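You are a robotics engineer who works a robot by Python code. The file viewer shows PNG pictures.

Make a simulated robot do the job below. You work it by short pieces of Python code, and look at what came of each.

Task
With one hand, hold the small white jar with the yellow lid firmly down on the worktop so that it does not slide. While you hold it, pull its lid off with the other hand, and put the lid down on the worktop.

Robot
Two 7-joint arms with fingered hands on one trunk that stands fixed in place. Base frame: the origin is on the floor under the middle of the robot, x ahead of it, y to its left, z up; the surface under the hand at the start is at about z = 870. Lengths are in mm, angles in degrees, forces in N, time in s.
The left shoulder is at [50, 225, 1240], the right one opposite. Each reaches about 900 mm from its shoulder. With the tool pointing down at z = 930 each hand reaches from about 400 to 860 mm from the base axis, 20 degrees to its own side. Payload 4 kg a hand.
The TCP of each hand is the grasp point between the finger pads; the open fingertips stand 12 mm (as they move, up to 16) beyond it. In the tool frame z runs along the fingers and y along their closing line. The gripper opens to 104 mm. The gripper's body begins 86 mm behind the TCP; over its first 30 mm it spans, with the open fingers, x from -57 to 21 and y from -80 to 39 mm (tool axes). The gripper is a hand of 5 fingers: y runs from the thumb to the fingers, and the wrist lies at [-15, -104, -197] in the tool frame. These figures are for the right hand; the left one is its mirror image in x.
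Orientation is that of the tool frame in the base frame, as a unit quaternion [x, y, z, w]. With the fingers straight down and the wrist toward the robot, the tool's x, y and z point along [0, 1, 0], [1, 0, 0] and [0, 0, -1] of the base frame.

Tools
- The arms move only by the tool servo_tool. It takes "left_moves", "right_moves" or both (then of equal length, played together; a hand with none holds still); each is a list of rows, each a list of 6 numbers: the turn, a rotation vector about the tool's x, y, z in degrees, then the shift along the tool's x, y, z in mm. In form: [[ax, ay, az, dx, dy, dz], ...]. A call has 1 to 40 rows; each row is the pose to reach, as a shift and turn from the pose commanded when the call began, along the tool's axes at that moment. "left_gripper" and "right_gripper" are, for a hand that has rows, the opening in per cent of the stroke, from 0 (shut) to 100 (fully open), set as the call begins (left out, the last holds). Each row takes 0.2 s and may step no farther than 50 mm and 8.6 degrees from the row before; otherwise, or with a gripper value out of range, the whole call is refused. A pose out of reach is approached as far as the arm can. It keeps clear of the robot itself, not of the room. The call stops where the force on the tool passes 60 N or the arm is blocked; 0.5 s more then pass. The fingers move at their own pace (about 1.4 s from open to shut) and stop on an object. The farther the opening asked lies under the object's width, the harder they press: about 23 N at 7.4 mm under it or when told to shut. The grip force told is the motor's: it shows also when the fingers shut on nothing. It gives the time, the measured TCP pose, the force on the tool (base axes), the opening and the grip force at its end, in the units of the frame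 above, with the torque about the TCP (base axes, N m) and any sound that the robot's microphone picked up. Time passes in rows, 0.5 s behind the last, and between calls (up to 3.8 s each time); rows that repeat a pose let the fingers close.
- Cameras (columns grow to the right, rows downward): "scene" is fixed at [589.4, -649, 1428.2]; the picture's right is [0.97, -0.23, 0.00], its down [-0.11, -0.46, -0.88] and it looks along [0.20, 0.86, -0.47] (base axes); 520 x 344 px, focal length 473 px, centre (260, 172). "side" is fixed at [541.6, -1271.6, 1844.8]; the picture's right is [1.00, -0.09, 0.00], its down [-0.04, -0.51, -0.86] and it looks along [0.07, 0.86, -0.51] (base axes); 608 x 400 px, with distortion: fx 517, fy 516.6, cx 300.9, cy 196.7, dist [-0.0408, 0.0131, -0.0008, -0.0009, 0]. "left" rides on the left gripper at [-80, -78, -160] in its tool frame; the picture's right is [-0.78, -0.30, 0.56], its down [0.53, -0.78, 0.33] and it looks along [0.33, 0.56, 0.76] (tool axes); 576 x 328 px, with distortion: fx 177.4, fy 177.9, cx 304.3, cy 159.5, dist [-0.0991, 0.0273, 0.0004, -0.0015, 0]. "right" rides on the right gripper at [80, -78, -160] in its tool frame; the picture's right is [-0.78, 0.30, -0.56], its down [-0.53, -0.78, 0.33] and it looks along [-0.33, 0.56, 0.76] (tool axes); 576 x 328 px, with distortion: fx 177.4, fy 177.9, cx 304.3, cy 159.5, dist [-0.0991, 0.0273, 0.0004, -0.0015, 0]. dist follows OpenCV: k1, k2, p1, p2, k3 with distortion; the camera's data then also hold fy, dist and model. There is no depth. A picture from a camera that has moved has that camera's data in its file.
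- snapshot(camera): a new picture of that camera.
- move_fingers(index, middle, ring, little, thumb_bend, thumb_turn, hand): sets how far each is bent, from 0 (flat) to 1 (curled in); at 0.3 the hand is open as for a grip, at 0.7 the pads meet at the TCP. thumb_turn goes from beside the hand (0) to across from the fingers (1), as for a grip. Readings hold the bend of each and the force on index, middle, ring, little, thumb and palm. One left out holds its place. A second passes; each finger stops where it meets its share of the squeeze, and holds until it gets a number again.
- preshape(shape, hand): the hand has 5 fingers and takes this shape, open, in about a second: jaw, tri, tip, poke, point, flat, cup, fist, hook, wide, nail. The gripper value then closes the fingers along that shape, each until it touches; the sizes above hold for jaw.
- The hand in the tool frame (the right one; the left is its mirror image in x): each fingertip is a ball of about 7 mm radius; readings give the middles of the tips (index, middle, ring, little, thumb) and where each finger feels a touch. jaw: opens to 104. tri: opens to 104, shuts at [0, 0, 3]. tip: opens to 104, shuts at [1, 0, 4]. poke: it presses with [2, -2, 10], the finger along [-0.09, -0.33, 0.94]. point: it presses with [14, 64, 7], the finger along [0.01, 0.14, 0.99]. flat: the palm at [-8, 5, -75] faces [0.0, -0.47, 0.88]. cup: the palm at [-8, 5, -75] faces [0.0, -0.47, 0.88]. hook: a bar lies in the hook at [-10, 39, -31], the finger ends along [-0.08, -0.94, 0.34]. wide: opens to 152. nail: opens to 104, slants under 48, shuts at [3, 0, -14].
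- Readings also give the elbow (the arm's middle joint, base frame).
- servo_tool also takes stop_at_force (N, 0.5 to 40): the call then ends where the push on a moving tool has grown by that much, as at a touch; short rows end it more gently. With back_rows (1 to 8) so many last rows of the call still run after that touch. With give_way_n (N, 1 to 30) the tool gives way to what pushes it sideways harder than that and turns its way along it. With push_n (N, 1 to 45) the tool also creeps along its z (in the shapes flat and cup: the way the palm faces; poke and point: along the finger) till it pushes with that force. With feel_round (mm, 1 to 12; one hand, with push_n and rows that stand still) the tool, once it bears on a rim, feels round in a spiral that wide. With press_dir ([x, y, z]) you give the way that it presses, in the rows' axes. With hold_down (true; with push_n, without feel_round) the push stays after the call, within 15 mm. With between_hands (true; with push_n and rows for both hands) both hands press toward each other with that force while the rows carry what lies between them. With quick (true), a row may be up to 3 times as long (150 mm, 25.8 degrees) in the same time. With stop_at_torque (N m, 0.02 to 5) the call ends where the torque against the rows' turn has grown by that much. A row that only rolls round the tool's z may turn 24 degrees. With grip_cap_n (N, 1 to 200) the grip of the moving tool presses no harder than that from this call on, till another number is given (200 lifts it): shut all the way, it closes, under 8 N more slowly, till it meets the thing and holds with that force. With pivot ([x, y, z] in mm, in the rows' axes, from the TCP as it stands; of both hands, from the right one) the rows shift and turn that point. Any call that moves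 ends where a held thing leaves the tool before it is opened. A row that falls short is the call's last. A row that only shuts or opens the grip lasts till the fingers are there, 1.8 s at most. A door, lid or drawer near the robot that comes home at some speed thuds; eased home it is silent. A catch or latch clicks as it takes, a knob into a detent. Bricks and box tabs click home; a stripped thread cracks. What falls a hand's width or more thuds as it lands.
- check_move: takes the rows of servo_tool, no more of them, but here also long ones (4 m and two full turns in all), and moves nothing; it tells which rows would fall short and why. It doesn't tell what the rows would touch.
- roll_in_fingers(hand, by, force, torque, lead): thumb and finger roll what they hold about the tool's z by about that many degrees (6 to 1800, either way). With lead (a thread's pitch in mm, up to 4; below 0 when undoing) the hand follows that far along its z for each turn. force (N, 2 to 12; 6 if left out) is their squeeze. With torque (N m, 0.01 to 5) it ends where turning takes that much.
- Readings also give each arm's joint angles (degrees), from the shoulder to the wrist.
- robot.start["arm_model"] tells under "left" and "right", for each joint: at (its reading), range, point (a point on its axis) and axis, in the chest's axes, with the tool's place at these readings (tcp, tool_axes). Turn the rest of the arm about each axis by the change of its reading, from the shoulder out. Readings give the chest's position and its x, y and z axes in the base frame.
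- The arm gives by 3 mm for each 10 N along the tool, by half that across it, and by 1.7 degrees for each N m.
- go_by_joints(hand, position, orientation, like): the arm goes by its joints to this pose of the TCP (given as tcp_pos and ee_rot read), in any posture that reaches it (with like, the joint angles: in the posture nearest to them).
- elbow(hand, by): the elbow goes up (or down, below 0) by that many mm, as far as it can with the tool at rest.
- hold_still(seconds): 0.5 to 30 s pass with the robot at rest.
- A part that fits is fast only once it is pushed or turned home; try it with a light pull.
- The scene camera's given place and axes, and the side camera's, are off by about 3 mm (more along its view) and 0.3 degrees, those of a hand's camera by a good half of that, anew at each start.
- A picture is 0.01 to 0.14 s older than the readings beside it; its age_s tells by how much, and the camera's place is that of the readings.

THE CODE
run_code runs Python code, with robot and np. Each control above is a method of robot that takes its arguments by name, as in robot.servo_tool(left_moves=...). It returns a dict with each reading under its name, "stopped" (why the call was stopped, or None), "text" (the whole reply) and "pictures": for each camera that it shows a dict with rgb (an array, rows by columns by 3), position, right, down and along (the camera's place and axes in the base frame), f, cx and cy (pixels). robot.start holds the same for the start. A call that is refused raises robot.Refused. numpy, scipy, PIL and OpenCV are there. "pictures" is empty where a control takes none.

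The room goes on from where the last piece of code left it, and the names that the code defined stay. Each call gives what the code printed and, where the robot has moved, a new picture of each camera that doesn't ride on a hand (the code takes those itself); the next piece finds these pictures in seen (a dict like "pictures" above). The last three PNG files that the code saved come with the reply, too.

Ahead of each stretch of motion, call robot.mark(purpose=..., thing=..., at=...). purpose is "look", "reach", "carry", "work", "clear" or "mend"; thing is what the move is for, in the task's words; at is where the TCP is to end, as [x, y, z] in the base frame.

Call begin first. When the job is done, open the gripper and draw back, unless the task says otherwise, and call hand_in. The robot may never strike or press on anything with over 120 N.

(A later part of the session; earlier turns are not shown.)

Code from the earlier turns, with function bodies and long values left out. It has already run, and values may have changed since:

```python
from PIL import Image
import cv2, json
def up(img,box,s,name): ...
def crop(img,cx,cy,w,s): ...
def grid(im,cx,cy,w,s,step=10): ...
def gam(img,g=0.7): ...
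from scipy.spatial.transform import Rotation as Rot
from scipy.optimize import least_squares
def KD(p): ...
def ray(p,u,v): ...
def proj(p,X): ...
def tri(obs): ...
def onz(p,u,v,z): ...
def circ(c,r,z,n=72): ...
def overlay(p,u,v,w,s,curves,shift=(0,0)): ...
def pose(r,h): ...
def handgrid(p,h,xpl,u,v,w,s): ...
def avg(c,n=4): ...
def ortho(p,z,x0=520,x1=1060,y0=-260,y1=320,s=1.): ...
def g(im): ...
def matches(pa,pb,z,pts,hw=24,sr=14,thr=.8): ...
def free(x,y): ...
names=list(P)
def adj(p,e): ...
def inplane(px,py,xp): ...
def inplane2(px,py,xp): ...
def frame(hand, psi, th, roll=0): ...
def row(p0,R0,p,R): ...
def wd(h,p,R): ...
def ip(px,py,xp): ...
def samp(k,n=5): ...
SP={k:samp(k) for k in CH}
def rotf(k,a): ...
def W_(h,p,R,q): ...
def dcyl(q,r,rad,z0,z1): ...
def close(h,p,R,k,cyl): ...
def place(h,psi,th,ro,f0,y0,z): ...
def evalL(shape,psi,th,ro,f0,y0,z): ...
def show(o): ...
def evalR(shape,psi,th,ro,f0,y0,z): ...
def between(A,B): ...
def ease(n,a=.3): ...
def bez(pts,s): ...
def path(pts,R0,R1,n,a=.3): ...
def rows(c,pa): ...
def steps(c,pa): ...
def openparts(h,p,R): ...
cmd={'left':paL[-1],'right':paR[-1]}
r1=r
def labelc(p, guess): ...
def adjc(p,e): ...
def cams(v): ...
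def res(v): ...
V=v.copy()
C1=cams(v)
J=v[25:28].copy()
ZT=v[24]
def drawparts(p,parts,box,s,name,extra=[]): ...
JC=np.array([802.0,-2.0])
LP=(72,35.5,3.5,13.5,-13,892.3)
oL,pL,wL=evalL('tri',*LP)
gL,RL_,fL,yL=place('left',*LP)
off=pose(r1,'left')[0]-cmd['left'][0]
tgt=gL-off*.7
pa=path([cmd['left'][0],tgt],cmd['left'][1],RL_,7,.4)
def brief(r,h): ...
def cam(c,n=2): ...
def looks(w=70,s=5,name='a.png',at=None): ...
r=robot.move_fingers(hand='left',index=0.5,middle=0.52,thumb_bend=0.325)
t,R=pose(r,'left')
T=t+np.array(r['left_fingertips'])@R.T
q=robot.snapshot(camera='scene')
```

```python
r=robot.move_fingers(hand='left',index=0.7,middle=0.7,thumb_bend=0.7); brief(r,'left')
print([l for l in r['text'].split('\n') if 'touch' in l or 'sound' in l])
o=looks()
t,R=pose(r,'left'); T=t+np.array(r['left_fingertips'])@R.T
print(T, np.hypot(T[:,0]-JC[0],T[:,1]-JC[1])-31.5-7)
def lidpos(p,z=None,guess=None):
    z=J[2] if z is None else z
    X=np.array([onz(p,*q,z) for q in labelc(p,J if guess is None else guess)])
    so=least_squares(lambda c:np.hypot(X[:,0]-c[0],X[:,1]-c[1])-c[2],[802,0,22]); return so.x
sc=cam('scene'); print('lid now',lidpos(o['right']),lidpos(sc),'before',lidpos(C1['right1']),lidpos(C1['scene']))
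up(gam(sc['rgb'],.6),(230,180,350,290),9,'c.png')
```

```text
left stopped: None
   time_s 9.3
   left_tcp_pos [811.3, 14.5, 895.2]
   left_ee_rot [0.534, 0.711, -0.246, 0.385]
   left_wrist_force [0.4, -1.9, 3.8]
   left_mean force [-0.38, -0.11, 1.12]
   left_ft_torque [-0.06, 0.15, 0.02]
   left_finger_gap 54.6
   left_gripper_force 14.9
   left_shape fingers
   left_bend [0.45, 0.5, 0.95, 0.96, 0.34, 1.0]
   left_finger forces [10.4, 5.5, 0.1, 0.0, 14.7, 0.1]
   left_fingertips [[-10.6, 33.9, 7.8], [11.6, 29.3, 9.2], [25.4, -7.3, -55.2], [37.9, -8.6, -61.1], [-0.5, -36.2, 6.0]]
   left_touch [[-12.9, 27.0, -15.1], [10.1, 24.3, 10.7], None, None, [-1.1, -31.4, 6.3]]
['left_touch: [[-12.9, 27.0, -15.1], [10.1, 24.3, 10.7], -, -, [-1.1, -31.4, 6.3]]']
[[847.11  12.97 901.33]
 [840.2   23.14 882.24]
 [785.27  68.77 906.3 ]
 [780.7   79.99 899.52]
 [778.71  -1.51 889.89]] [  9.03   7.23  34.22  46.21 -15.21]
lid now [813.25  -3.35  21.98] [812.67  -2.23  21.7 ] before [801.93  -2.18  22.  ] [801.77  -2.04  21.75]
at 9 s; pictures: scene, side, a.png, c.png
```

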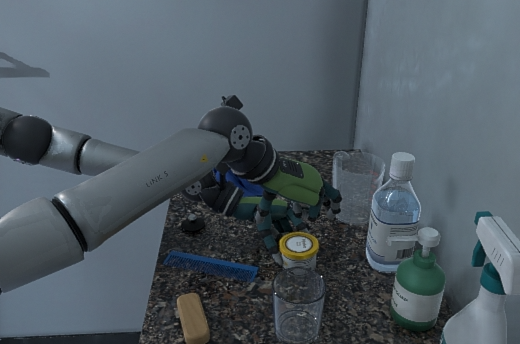

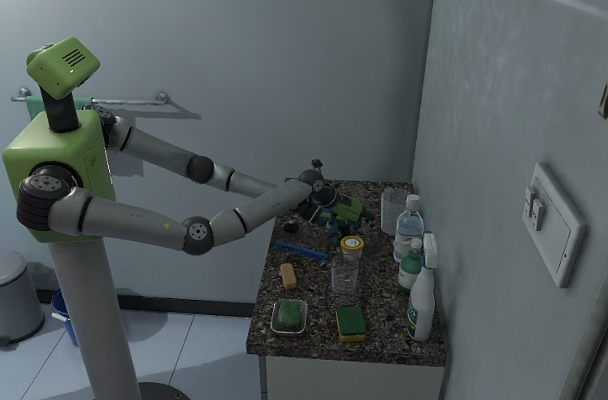

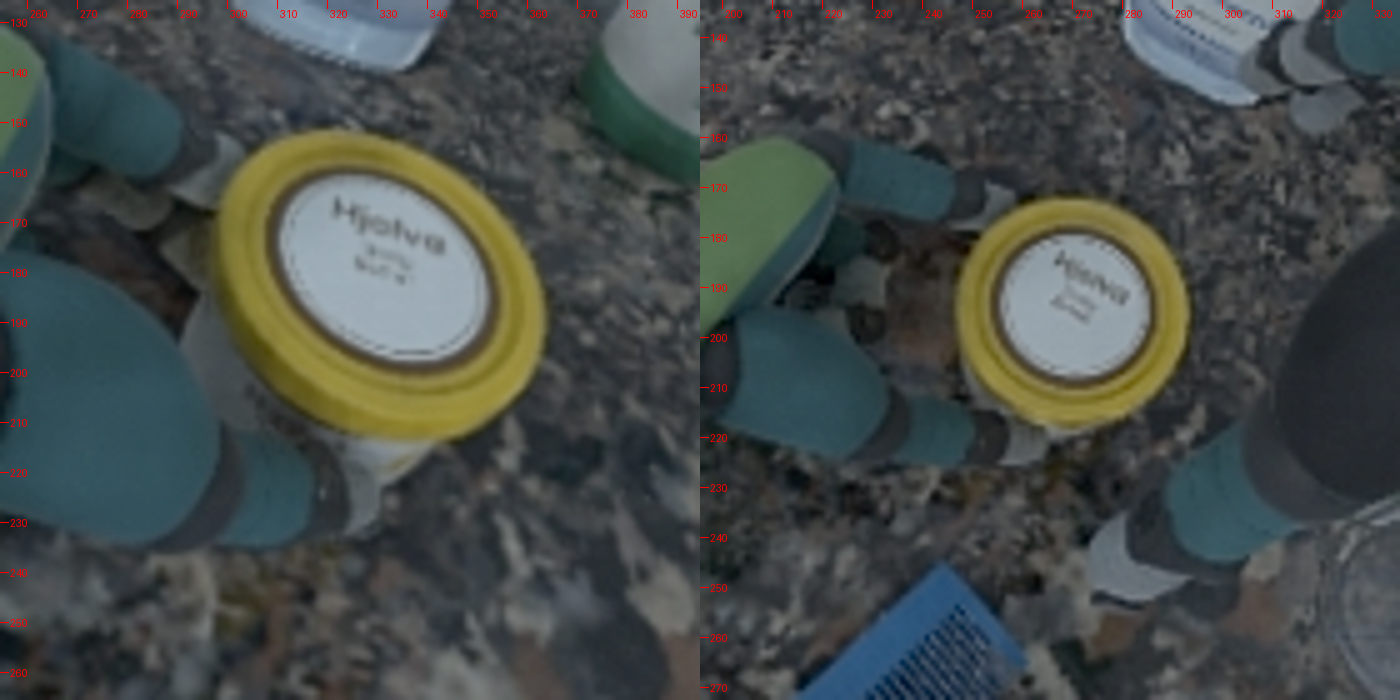

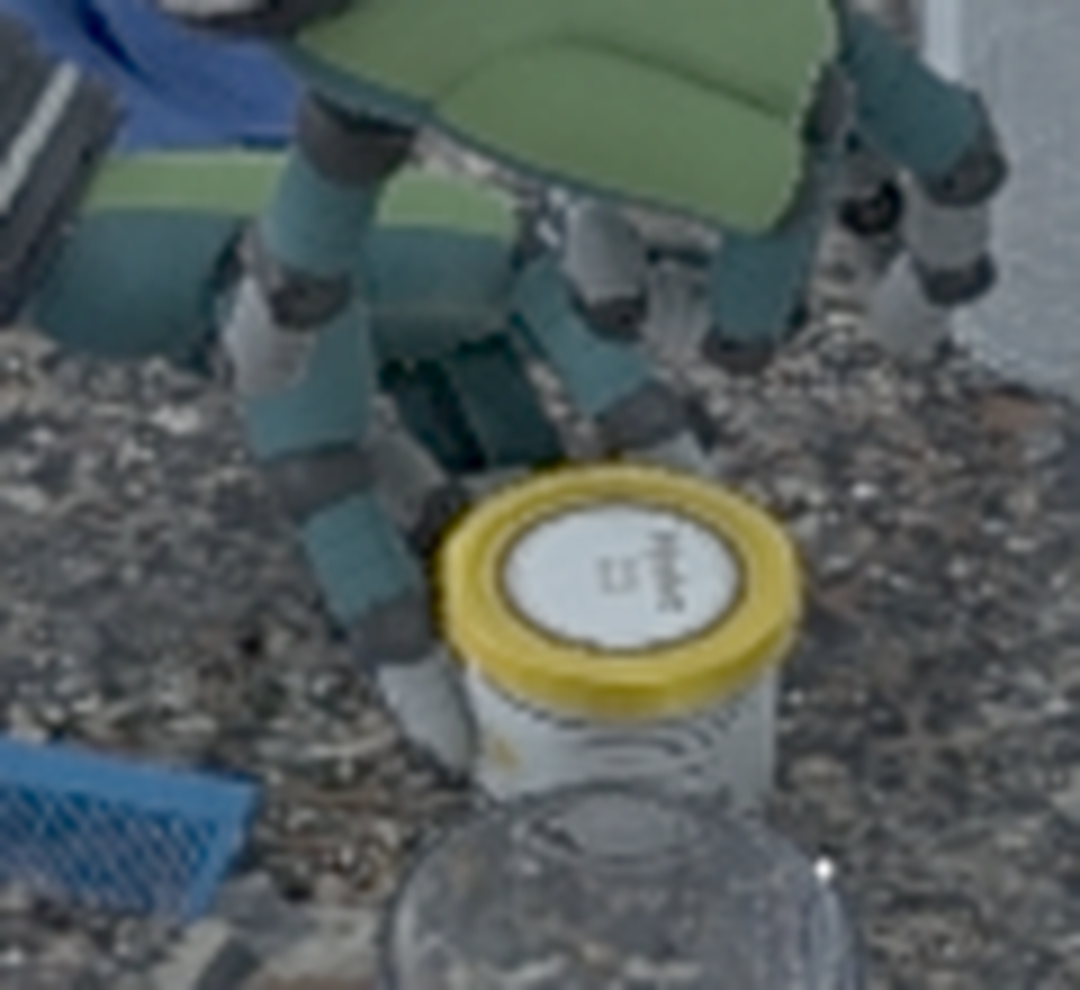

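```python
r=robot.hold_still(seconds=0.5); brief(r,'left')
def touches(r,h):
    t,R=pose(r,h)
    for n,x,f in zip(['index','middle','ring','little','thumb','palm'],r.get(h+'_touch') or [],r[h+'_finger forces']):
        if x is not None: print('  touch',n,f,t+R@np.array(x))
    print('  tips',(t+np.array(r[h+'_fingertips'])@R.T)[[0,1,4]].round(1).tolist())
touches(r,'left')
L=cam('left');Rr=cam('right');sc=cam('scene')
g0=np.array([813,-3,921.5]); ob=[]
for p in (L,Rr,sc):
    c=lidpos(p,guess=g0) if p is not L else None
    if c is not None: ob.append((p,*proj(p,np.r_[c[:2],J[2]])[0]))
print(tri(ob))
Jn=tri(ob)[0]
cur=[(circ(Jn,35.5,Jn[2]),'red'),(circ(Jn,35.5,Jn[2]-7),'red'),(circ(Jn,31,ZT),'cyan')]
W=Image.new('RGB',(1440,720))
u,vv=np.round(proj(L,Jn-[0,0,15])[0]).astype(int); W.paste(overlay(L,u,vv,60,6,cur),(0,0))
u,vv=np.round(proj(sc,Jn-[0,0,15])[0]).astype(int); W.paste(overlay(sc,u,vv,40,9,cur),(720,0)); W.save('a.png')
```

```text
left stopped: None
   time_s 9.8
   left_tcp_pos [811.2, 14.4, 895.7]
   left_ee_rot [0.533, 0.712, -0.246, 0.385]
   left_wrist_force [0.0, 0.2, 3.5]
   left_mean force [-0.01, -0.01, 4.45]
   left_ft_torque [-0.06, 0.12, 0.02]
   left_finger_gap 54.8
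   left_gripper_force 15.3
   left_shape fingers
   left_bend [0.45, 0.5, 0.95, 0.96, 0.34, 1.0]
   left_finger forces [10.3, 5.5, 0.1, 0.0, 15.1, 0.0]
   left_fingertips [[-10.1, 32.9, 8.4], [11.6, 29.3, 9.2], [25.4, -7.3, -55.2], [37.9, -8.6, -61.1], [1.0, -35.7, 5.7]]
   left_touch [[-9.9, 28.0, 4.4], [10.2, 25.4, 11.4], None, None, [0.0, -31.1, 6.6]]
  touch index 10.3 [840.36  14.11 902.85]
  touch middle 5.5 [837.18  19.43 882.32]
  touch thumb 15.1 [783.59  -0.28 889.99]
  tips [[846.2, 12.5, 901.0], [840.1, 23.1, 882.7], [778.8, -0.5, 889.4]]
(array([811.44,  -3.02, 922.42]), [0.1, 0.1])
at 10 s; pictures: scene, side, a.png
```

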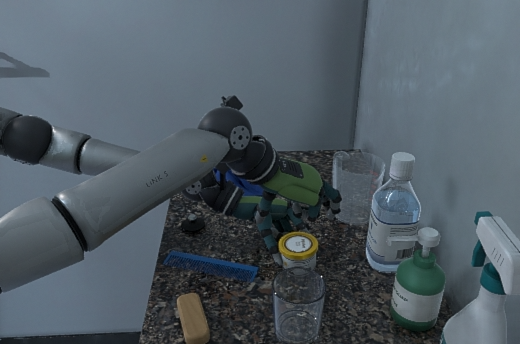

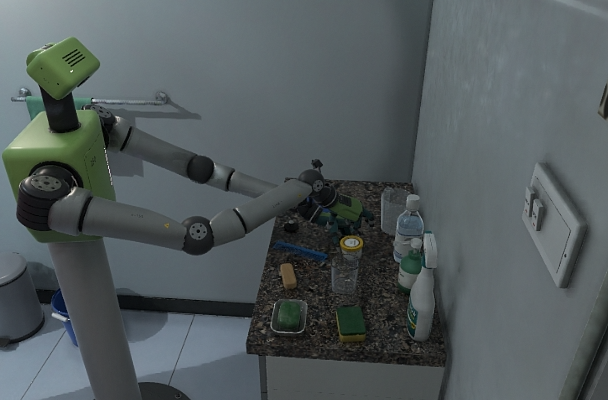

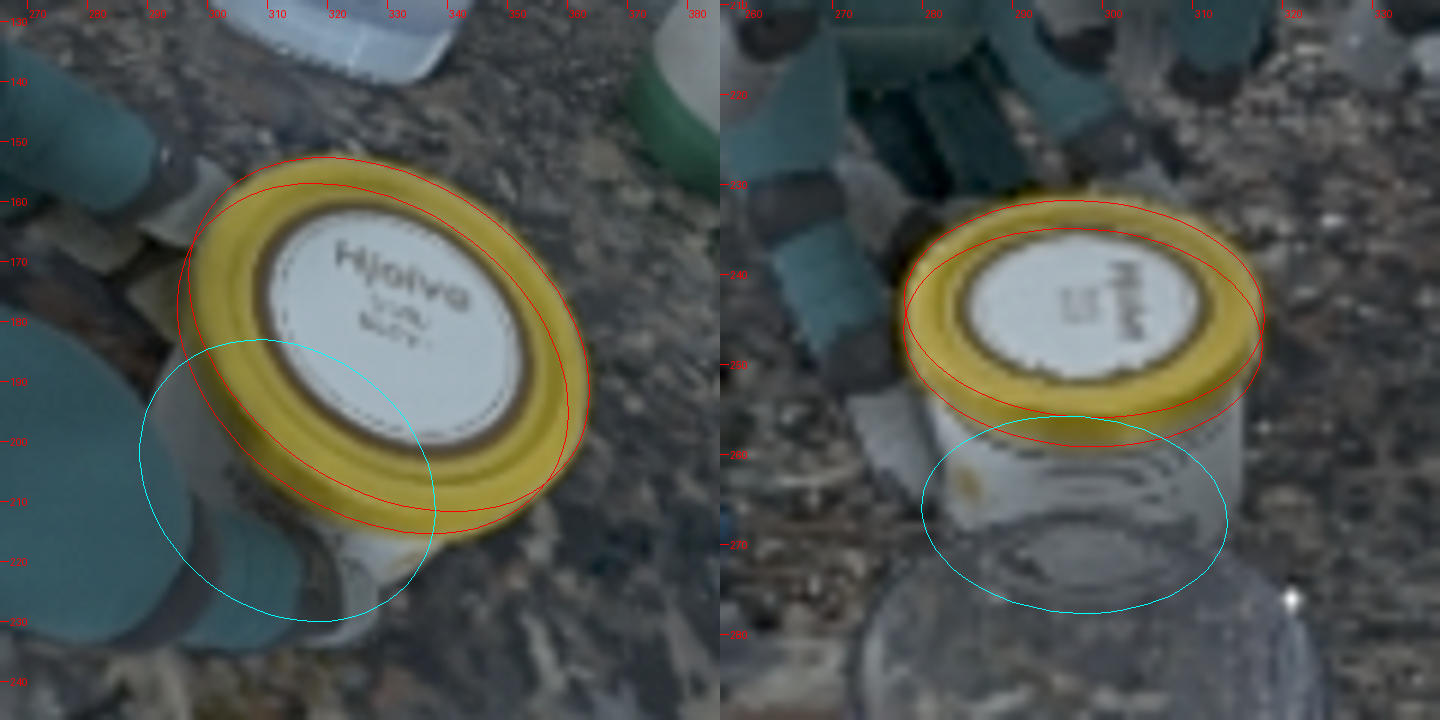

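```python
from scipy import ndimage as ni
def labelc(p,guess):
    s=8; u,v=np.round(proj(p,guess)[0]).astype(int)
    w=int(np.abs(proj(p,circ(guess,33,guess[2]))-[u,v]).max())+3
    img=cv2.copyMakeBorder(p['rgb'],60,60,60,60,cv2.BORDER_CONSTANT)
    im=cv2.resize(img[60+v-w:60+v+w,60+u-w:60+u+w],None,fx=s,fy=s,interpolation=cv2.INTER_CUBIC).astype(float)
    b=im[...,2]; c=b[w*s-30:w*s+30,w*s-30:w*s+30]; th=np.percentile(c,85)*.68
    m=ni.binary_fill_holes(b>th); lab,n=ni.label(m); k=np.bincount(lab[w*s-30:w*s+30,w*s-30:w*s+30].ravel())[1:].argmax()+1
    cn=max(cv2.findContours((lab==k).astype(np.uint8),cv2.RETR_EXTERNAL,cv2.CHAIN_APPROX_NONE)[0],key=len)[:,0]
    cn=cv2.convexHull(cn)[:,0]
    return (cn+.5)/s-.5+[u-w,v-w]
def fitlid(ps,guess):
    RY=[[ray(p,*q) for q in labelc(p,np.array(guess,float))] for p in ps]
    def f(v):
        n=np.array([np.tan(np.radians(v[3])),np.tan(np.radians(v[4])),1]); n/=np.linalg.norm(n); o=[]
        for i,rs in enumerate(RY):
            O=np.array([a for a,b in rs]);D=np.array([b for a,b in rs]); X=O+D*(((v[:3]-O)@n)/(D@n))[:,None]
            o+=list(np.linalg.norm(X-v[:3],axis=1)-v[5+i])+[(v[5+i]-21.95)*3]
        return o
    so=least_squares(f,np.r_[guess,0,0,[22]*len(ps)],loss='soft_l1',f_scale=.3); return so.x,float(np.std(so.fun))
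print('before',fitlid([C1['left1'],C1['right1'],C1['scene']],J))
print('now',fitlid([L,Rr,sc],Jn))
```

```text
before (array([801.82,  -2.1 , 921.58,  -0.09,  -0.25,  21.82,  21.84,  21.53]), 0.18285841728625565)
now (array([811.01,  -3.07, 922.25,  -3.54,  -0.51,  22.03,  21.89,  21.63]), 0.5128313439293425)
at 10 s; pictures: none, as the robot has not moved
```

```python
N=np.array([786,-3,870.6]); p0,R0=cmd['left']; pa=[]
for s in ease(4,.4):
    Q=Rot.from_rotvec(np.radians([-.3,3.3,0])*s).as_matrix()
    pa.append((N+Q@(p0-N)+np.array([-9.5,.5,1.0])*s,Q@R0))
robot.mark(purpose='mend',thing='small white jar',at=[float(a) for a in pa[-1][0].round()])
r=robot.servo_tool(left_moves=rows(cmd['left'],pa)); cmd['left']=pa[-1]; brief(r,'left'); touches(r,'left')
L=cam('left');Rr=cam('right');sc=cam('scene')
fl=fitlid([L,Rr,sc],[806,-3,921.5]); print(fl)
o=looks()
```

```text
left stopped: None
   time_s 10.7
   left_tcp_pos [803.7, 15.6, 894.0]
   left_ee_rot [0.524, 0.72, -0.263, 0.37]
   left_wrist_force [1.9, -0.7, 3.0]
   left_ft_torque [-0.02, 0.14, 0.03]
   left_finger_gap 54.7
   left_gripper_force 15.7
   left_shape fingers
   left_bend [0.45, 0.5, 0.95, 0.96, 0.34, 1.0]
   left_finger forces [10.4, 6.6, 0.0, 0.0, 14.6, 0.0]
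   left_fingertips [[-10.1, 32.9, 8.4], [10.8, 30.1, 10.4], [25.4, -7.3, -55.2], [37.9, -8.6, -61.1], [2.0, -35.0, 5.9]]
   left_touch [[-10.6, 28.3, 4.5], [10.2, 25.1, 10.7], None, None, [0.9, -29.6, 6.8]]
  touch index 10.4 [833.61  15.03 900.19]
  touch middle 6.6 [828.5   20.94 879.69]
  touch thumb 14.6 [777.17   1.66 889.01]
  tips [[838.9, 13.8, 897.5], [833.1, 23.1, 879.4], [771.6, 1.3, 888.6]]
(array([805.14,  -1.89, 921.79,  -1.63,   0.8 ,  22.1 ,  21.91,  21.57]), 0.4937389943868343)
at 11 s; pictures: scene, side, a.png
```

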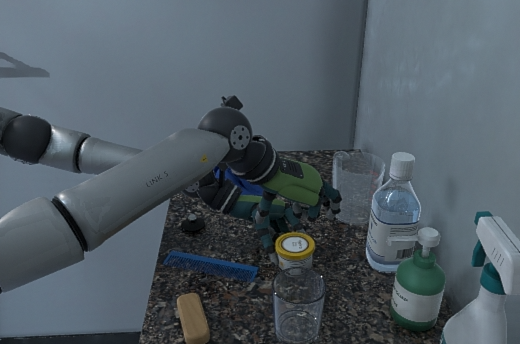

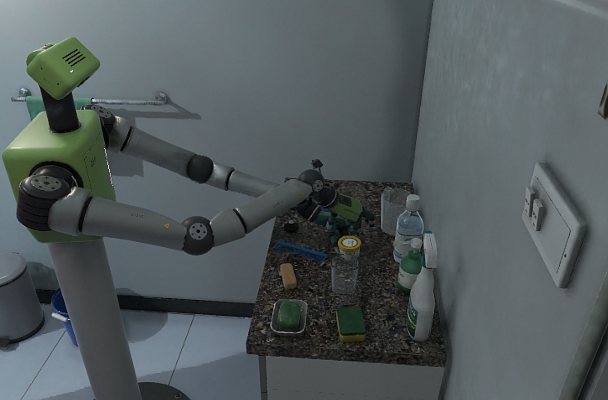

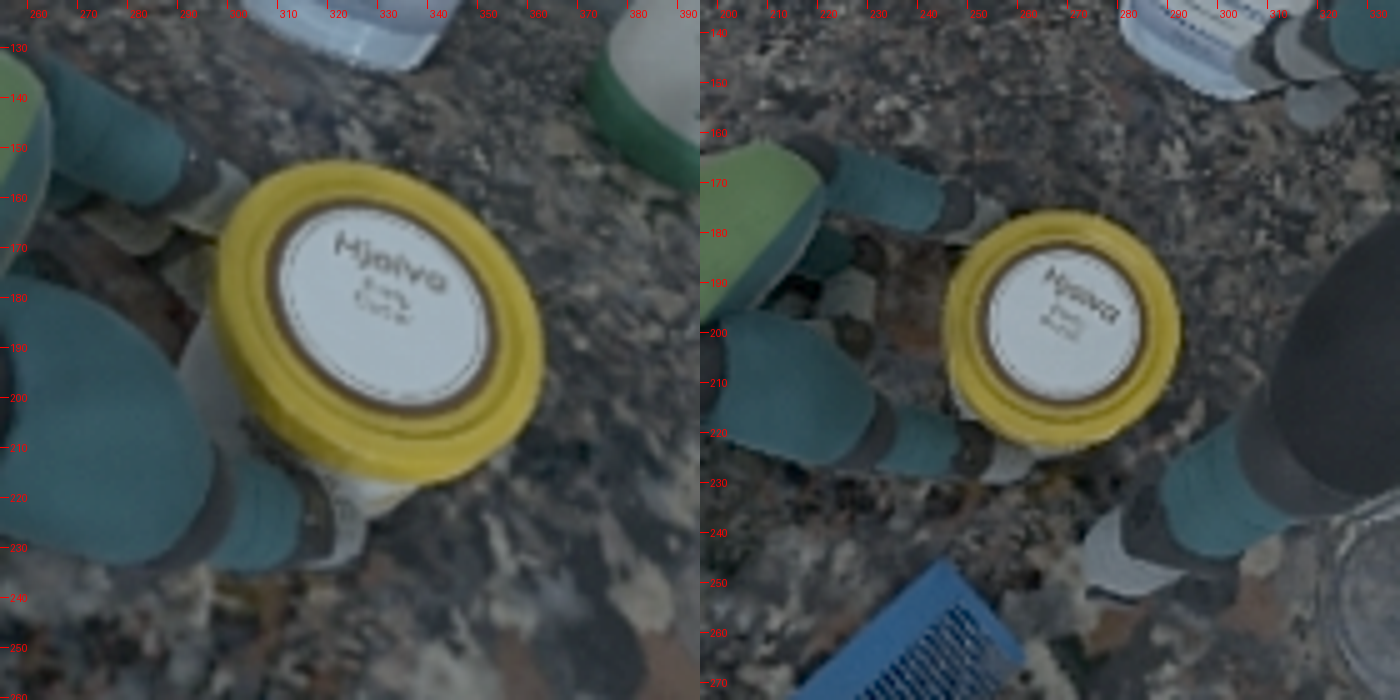

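```python
robot.mark(purpose='work',thing='small white jar',at=[804,15,890])
d=cmd['left'][1].T@np.array([0,0,-1.])
r=robot.servo_tool(left_moves=[[0,0,0,0,0,0]]*6,push_n=14,press_dir=[float(a) for a in d],hold_down=True)
brief(r,'left'); touches(r,'left'); print([l for l in r['text'].split('\n') if not l.startswith(('left_','right_','chest'))])
L=cam('left');Rr=cam('right');sc=cam('scene')
fl=fitlid([L,Rr,sc],[806,-3,921.5]); print(fl)
o=looks(); up(gam(sc['rgb'],.6),(230,180,350,290),9,'c.png')
```

```text
left stopped: None
   time_s 12.1
   left_tcp_pos [804.2, 16.1, 891.5]
   left_ee_rot [0.524, 0.719, -0.263, 0.373]
   left_wrist_force [-1.2, 2.8, 14.1]
   left_mean force [0.94, 1.53, 9.76]
   left_still pressing with 14
   left_ft_torque [-0.03, 0.0, 0.0]
   left_finger_gap 54.4
   left_gripper_force 17.3
   left_shape fingers
   left_bend [0.45, 0.5, 0.95, 0.96, 0.34, 1.0]
   left_finger forces [9.2, 10.2, 0.0, 0.0, 15.8, 0.0]
   left_fingertips [[-10.9, 33.1, 7.2], [11.3, 29.2, 8.6], [25.4, -7.3, -55.2], [37.9, -8.6, -61.1], [-0.5, -34.9, 6.3]]
   left_touch [[-11.0, 29.1, 4.5], [11.5, 27.3, 12.7], None, None, [-0.7, -29.6, 8.0]]
  touch index 9.2 [834.91  15.6  898.18]
  touch middle 10.2 [831.46  21.27 875.1 ]
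  touch thumb 15.8 [778.29   0.31 887.03]
  tips [[839.4, 14.8, 896.6], [832.2, 24.9, 877.7], [772.8, 0.1, 887.8]]
['time_s: 12.1', "left joints allow a turn about the tool's z of: [0.0, -50.0]"]
(array([806.73,  -2.18, 920.37,  -0.4 ,   0.13,  21.95,  21.92,  21.68]), 0.7646712039860404)
at 12 s; pictures: scene, side, a.png, c.png
```

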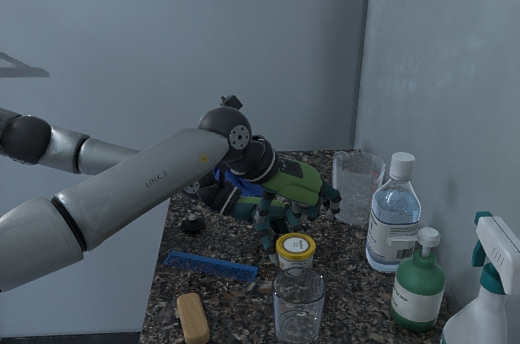

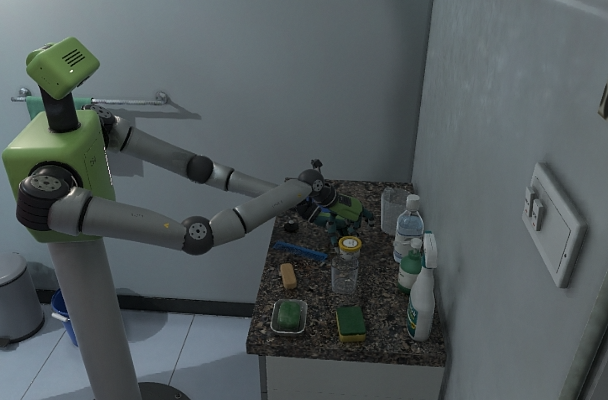

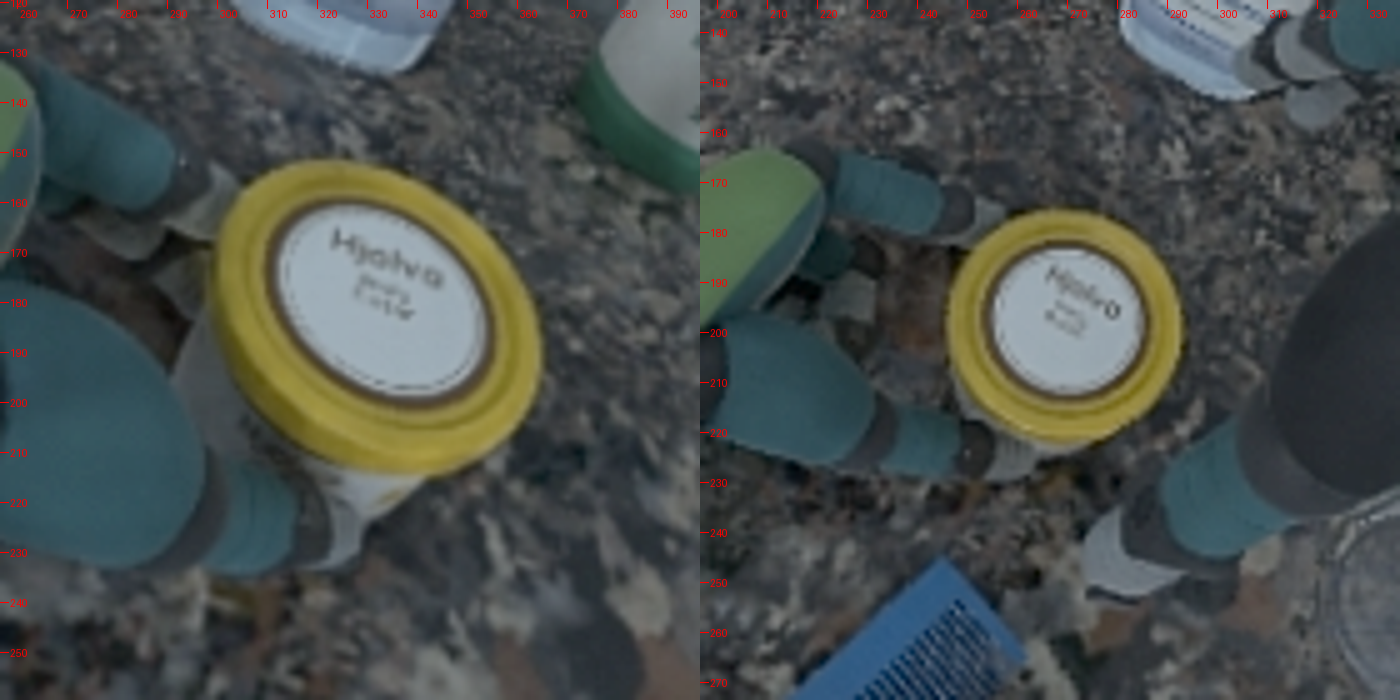

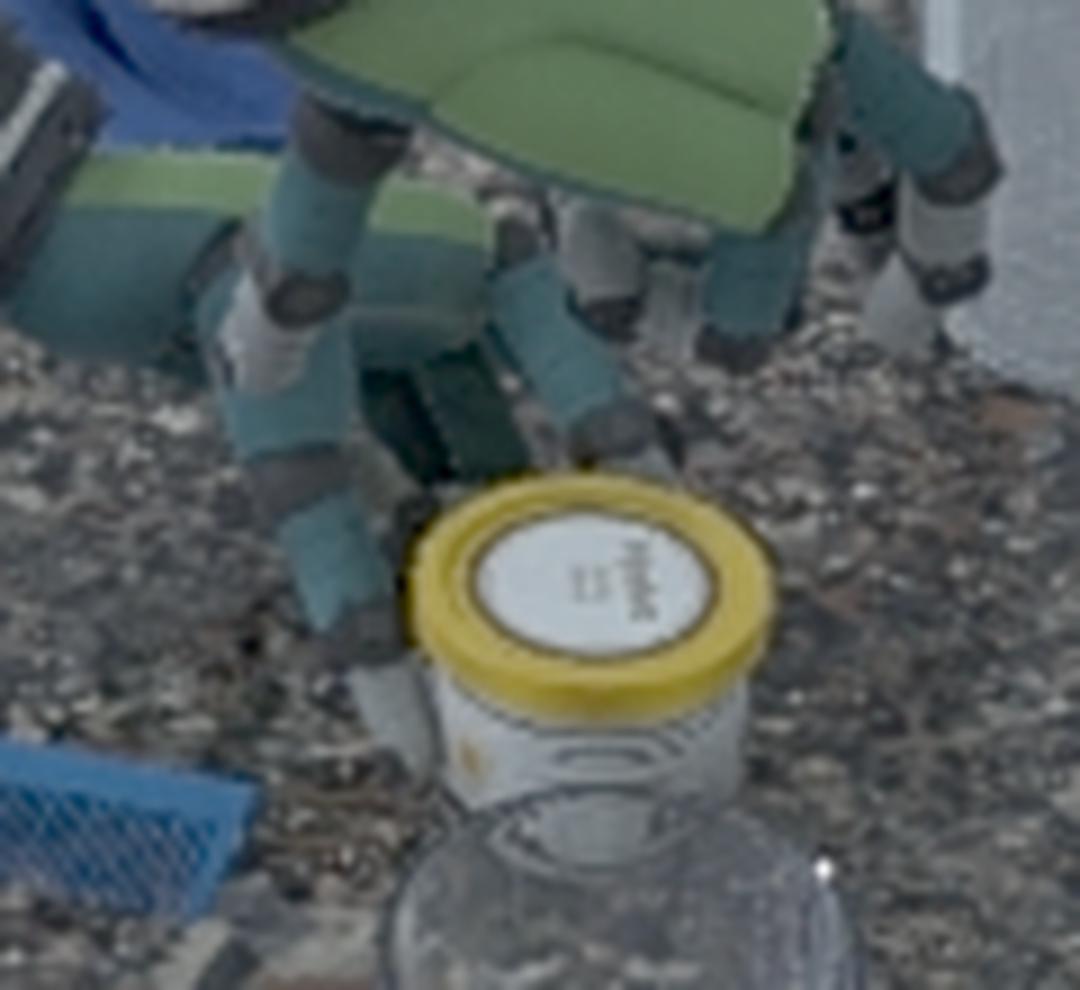

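```python
rL=r; JC=np.array([806.7,-2.2]); ZL0,ZL1=913.8,921.8
def actual(r,h):
    t,R=pose(r,h); A={}
    for k,i in (('i',0),('m',1),('t',4)):
        y=r[h+'_fingertips'][i][1]; a=min(np.linspace(-.1,.6,141),key=lambda a:abs(rotf(k,a)[0][-1,1]-y)); q,u=rotf(k,a); A[k]=(W_(h,t,R,q),u+(1 if k=='t' else 0))
    for k in 'rlb': A[k]=(W_(h,t,R,SP[k][0]),SP[k][1])
    return A
pL=actual(rL,'left')
for a in [(85,74,3,3,0,921.5),(85,74,2,3,0,922),(82,76,2,4,0,922),(80,76,2,4,0,922),(82,72,2,4,0,922),(80,72,1.5,4,0,922),(78,72,1,4,0,922),(80,78,2,4,0,922.5)]:
    o,pR,w=evalR('tri',*a); print(' ',a,round(w),{k:round(v,1) for k,v in between(pL,pR).items()}); show(o)
Rr=cam('right'); 
drawparts(Rr,[(pL[k][0][[5,10,15]],pL[k][1][[5,10,15]]) for k in 'imt'],(160,120,340,260),7,'a.png',[(circ(JC,35.5,921.5),'cyan')])
up(gam(cam('side')['rgb'],.6),(270,140,400,290),8,'b.png')
```

```text
(85, 74, 3, 3, 0, 921.5) 672 {'t-t': 4.6, 'b-b': 6.2, 't-to': 8.4, 'i-i': 15.7, 'i-io': 21.2}
    {'i': {'az': -9.7, 'h': 49.4, 'i': 14.0, 'body': 6.5}, 'm': {'az': 12.8, 'h': 43.2, 'i': 15.0, 'body': 4.2}, 't': {'az': 4.7, 'h': 43.6, 'i': 13.0, 'body': 4.8}}
  (85, 74, 2, 3, 0, 922) 674 {'t-t': 5.5, 'b-b': 9.2, 't-to': 9.3, 'i-i': 15.5, 'i-io': 21.0}
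    {'i': {'az': -9.7, 'h': 49.2, 'i': 14.0, 'body': 6.4}, 'm': {'az': 12.8, 'h': 43.0, 'i': 15.0, 'body': 4.2}, 't': {'az': 4.7, 'h': 44.8, 'i': 13.0, 'body': 5.1}}
  (82, 76, 2, 4, 0, 922) 675 {'b-b': 4.3, 't-t': 4.7, 't-to': 8.3, 'i-i': 17.1, 'i-io': 22.5}
    {'i': {'az': -8.2, 'h': 48.8, 'i': 14.0, 'body': 6.2}, 'm': {'az': 14.7, 'h': 43.2, 'i': 15.0, 'body': 4.2}, 't': {'az': 5.9, 'h': 44.8, 'i': 13.0, 'body': 5.0}}
  (80, 76, 2, 4, 0, 922) 674 {'t-t': 3.7, 'b-b': 4.0, 't-to': 7.0, 'i-i': 17.9, 'i-io': 23.4}
    {'i': {'az': -8.2, 'h': 48.8, 'i': 14.0, 'body': 6.2}, 'm': {'az': 14.7, 'h': 43.2, 'i': 15.0, 'body': 4.2}, 't': {'az': 5.9, 'h': 44.8, 'i': 13.0, 'body': 5.0}}
  (82, 72, 2, 4, 0, 922) 671 {'t-t': 4.5, 't-to': 8.2, 'b-b': 12.1, 'i-i': 17.5, 'i-io': 22.9}
    {'i': {'az': -8.3, 'h': 49.6, 'i': 14.0, 'body': 6.6}, 'm': {'az': 13.7, 'h': 42.8, 'i': 15.0, 'body': 4.1}, 't': {'az': 6.1, 'h': 44.9, 'i': 13.0, 'body': 5.0}}
  (80, 72, 1.5, 4, 0, 922) 671 {'t-t': 3.9, 't-to': 7.1, 'b-b': 12.3, 'i-i': 18.1, 'i-io': 23.4}
    {'i': {'az': -8.3, 'h': 49.2, 'i': 14.0, 'body': 6.4}, 'm': {'az': 13.7, 'h': 42.4, 'i': 15.0, 'body': 4.1}, 't': {'az': 6.1, 'h': 45.3, 'i': 13.0, 'body': 5.1}}
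  (78, 72, 1, 4, 0, 922) 671 {'t-t': 3.3, 't-to': 6.1, 'b-b': 12.9, 'i-i': 18.6, 'i-io': 24.1}
    {'i': {'az': -8.3, 'h': 48.8, 'i': 14.0, 'body': 6.2}, 'm': {'az': 13.7, 'h': 42.0, 'i': 15.0, 'body': 4.0}, 't': {'az': 6.1, 'h': 45.6, 'i': 13.0, 'body': 5.1}}
  (80, 78, 2, 4, 0, 922.5) 676 {'b-b': 1.5, 't-t': 4.2, 't-to': 7.4, 'i-i': 18.1, 'i-io': 23.5}
    {'i': {'az': -8.1, 'h': 49.0, 'i': 14.0, 'body': 6.3}, 'm': {'az': 15.2, 'h': 43.9, 'i': 15.0, 'body': 4.2}, 't': {'az': 5.9, 'h': 45.2, 'i': 13.0, 'body': 5.0}}
at 12 s; pictures: a.png, b.png
```

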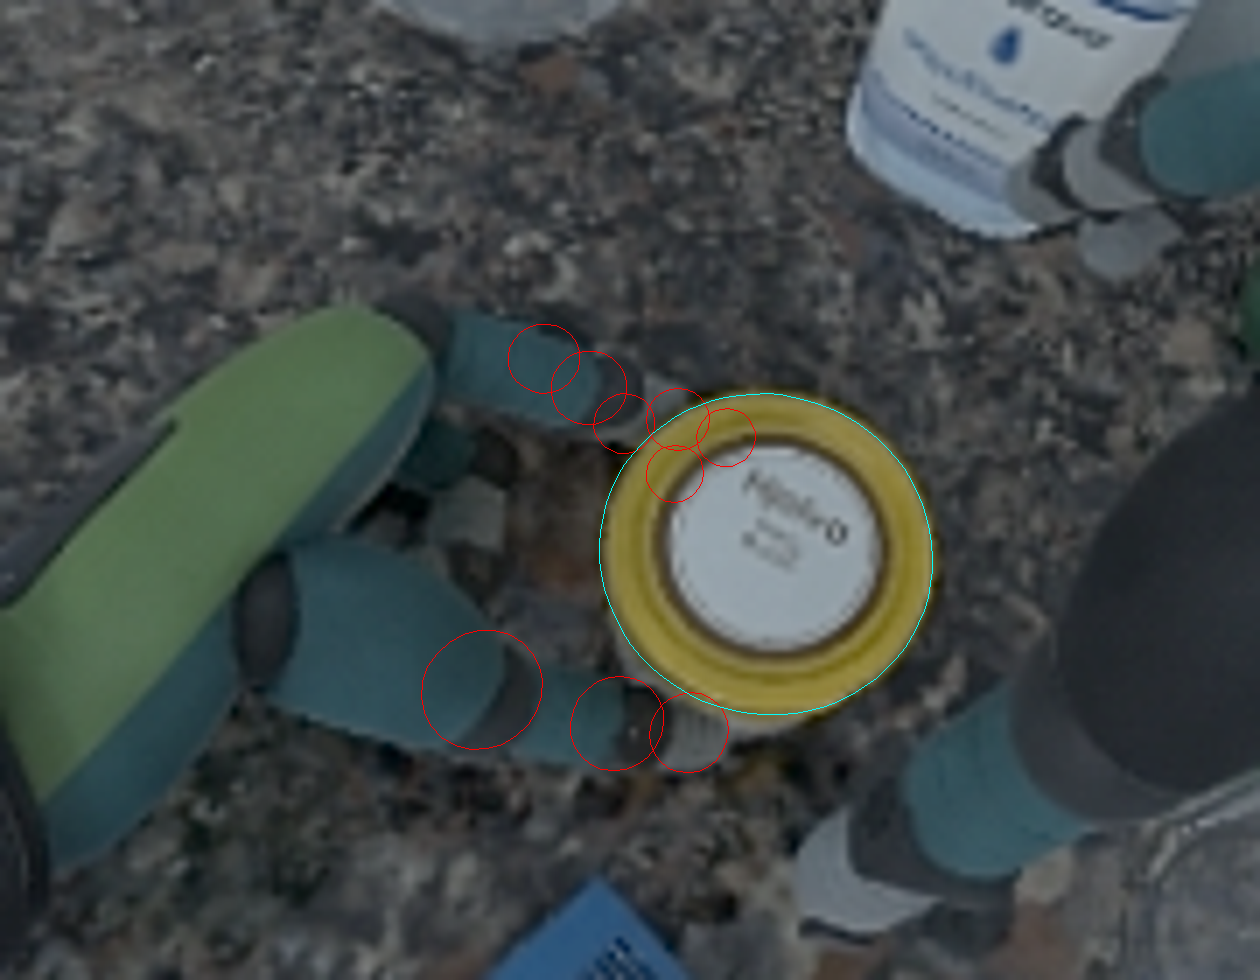

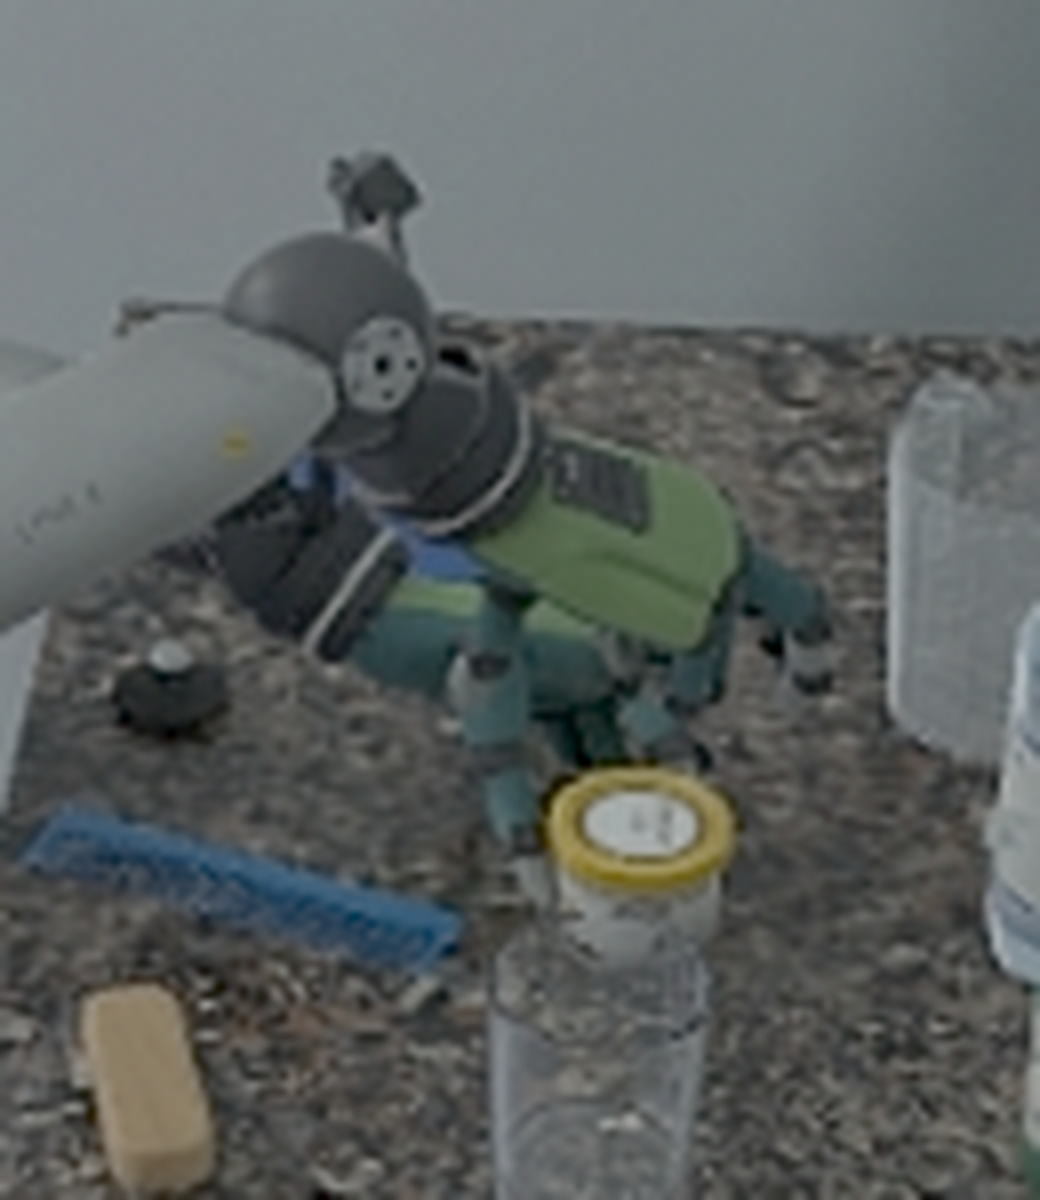

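```python
RP=(85,73.5,2.5,3.5,0,922.3)
oR,pR,wR=evalR('tri',*RP); show(oR); print(wR,between(pL,pR))
gR,RR_,fR,yR=place('right',*RP)
off=pose(rL,'right')[0]-cmd['right'][0]; print(off)
tgt=gR-off*[.5,.5,.9]
pa=path([cmd['right'][0],tgt-RR_[:,2]*40,tgt],cmd['right'][1],RR_,9,.4)
ck=robot.check_move(right_moves=rows(cmd['right'],pa)); print(ck['text'])
if ck['text'].startswith('every row'):
    robot.mark(purpose='reach',thing='yellow lid',at=[float(a) for a in gR.round()])
    r=robot.servo_tool(right_moves=rows(cmd['right'],pa),right_gripper=87); cmd['right']=pa[-1]
    brief(r,'right'); touches(r,'right'); brief(r,'left'); touches(r,'left')
    print(gR,pose(r,'right')[0]-gR,np.degrees(Rot.from_matrix(pose(r,'right')[1]@RR_.T).as_rotvec()))
    o=looks(); sc=cam('scene'); up(gam(sc['rgb'],.6),(230,180,350,290),9,'c.png')
```

```text
{'i': {'az': -9.0, 'h': 49.9, 'i': 14.0, 'body': 6.7}, 'm': {'az': 13.4, 'h': 43.6, 'i': 15.0, 'body': 4.2}, 't': {'az': 5.4, 'h': 44.8, 'i': 13.0, 'body': 5.0}}
672.4967229550754 {'t-t': 5.760248185889143, 't-to': 9.44864412624948, 'b-b': 9.491700910785141, 'i-i': 16.331076151120477, 'i-io': 21.744260228964485}
[-0.74  0.96  1.  ]
every row is in reach
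right fingertips at the last pose, as now bent (base frame): [[865.0, -1.0, 924.0], [865.0, -18.0, 918.0], [793.0, -44.0, 967.0], [791.0, -58.0, 970.0], [747.0, 0.0, 917.0]]
right stopped: None
   time_s 14.2
   right_tcp_pos [804.8, -4.8, 921.0]
   right_ee_rot [0.727, 0.671, 0.122, -0.079]
   right_wrist_force [-0.5, 0.5, 0.1]
   right_ft_torque [0.01, 0.01, 0.0]
   right_finger_gap 90.0
   right_gripper_force 0.1
   right_shape tri
   right_bend [0.35, 0.35, 0.95, 0.96, 0.36, 0.98]
   right_finger forces [0.1, 0.0, 0.1, 0.0, 0.0, 0.0]
   right_fingertips [[9.3, 53.2, 4.1], [-9.5, 51.3, 4.2], [-24.5, -7.4, -55.5], [-36.8, -8.2, -62.4], [-0.1, -53.9, 2.6]]
  tips [[858.7, 0.6, 922.3], [855.5, -17.2, 916.8], [751.3, 0.5, 915.8]]
left stopped: None
   time_s 14.2
   left_tcp_pos [804.7, 15.9, 891.0]
   left_ee_rot [0.524, 0.719, -0.262, 0.375]
   left_wrist_force [-1.3, 1.3, 13.2]
   left_still pressing with 14
   left_ft_torque [0.01, -0.02, 0.05]
   left_finger_gap 54.1
   left_gripper_force 18.1
   left_shape fingers
   left_bend [0.45, 0.51, 0.95, 0.96, 0.34, 1.0]
   left_finger forces [9.3, 12.8, 0.0, 0.0, 14.8, 0.0]
   left_fingertips [[-10.9, 33.1, 7.2], [11.3, 29.2, 8.6], [25.4, -7.3, -55.2], [37.9, -8.6, -61.1], [-0.5, -34.9, 6.3]]
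   left_touch [[-10.3, 28.6, 5.1], [12.2, 27.1, 14.0], None, None, [-1.3, -30.3, 7.3]]
  touch index 9.3 [834.95  15.23 896.87]
  touch middle 12.8 [832.05  20.43 873.37]
  touch thumb 14.8 [778.09   0.04 887.32]
  tips [[839.9, 14.7, 896.2], [832.8, 24.7, 877.3], [773.3, -0.2, 887.2]]
[806.39  -5.69 922.3 ] [-1.59  0.89 -1.3 ] [-0.04 -0.3   0.01]
at 14 s; pictures: scene, side, a.png, c.png
```

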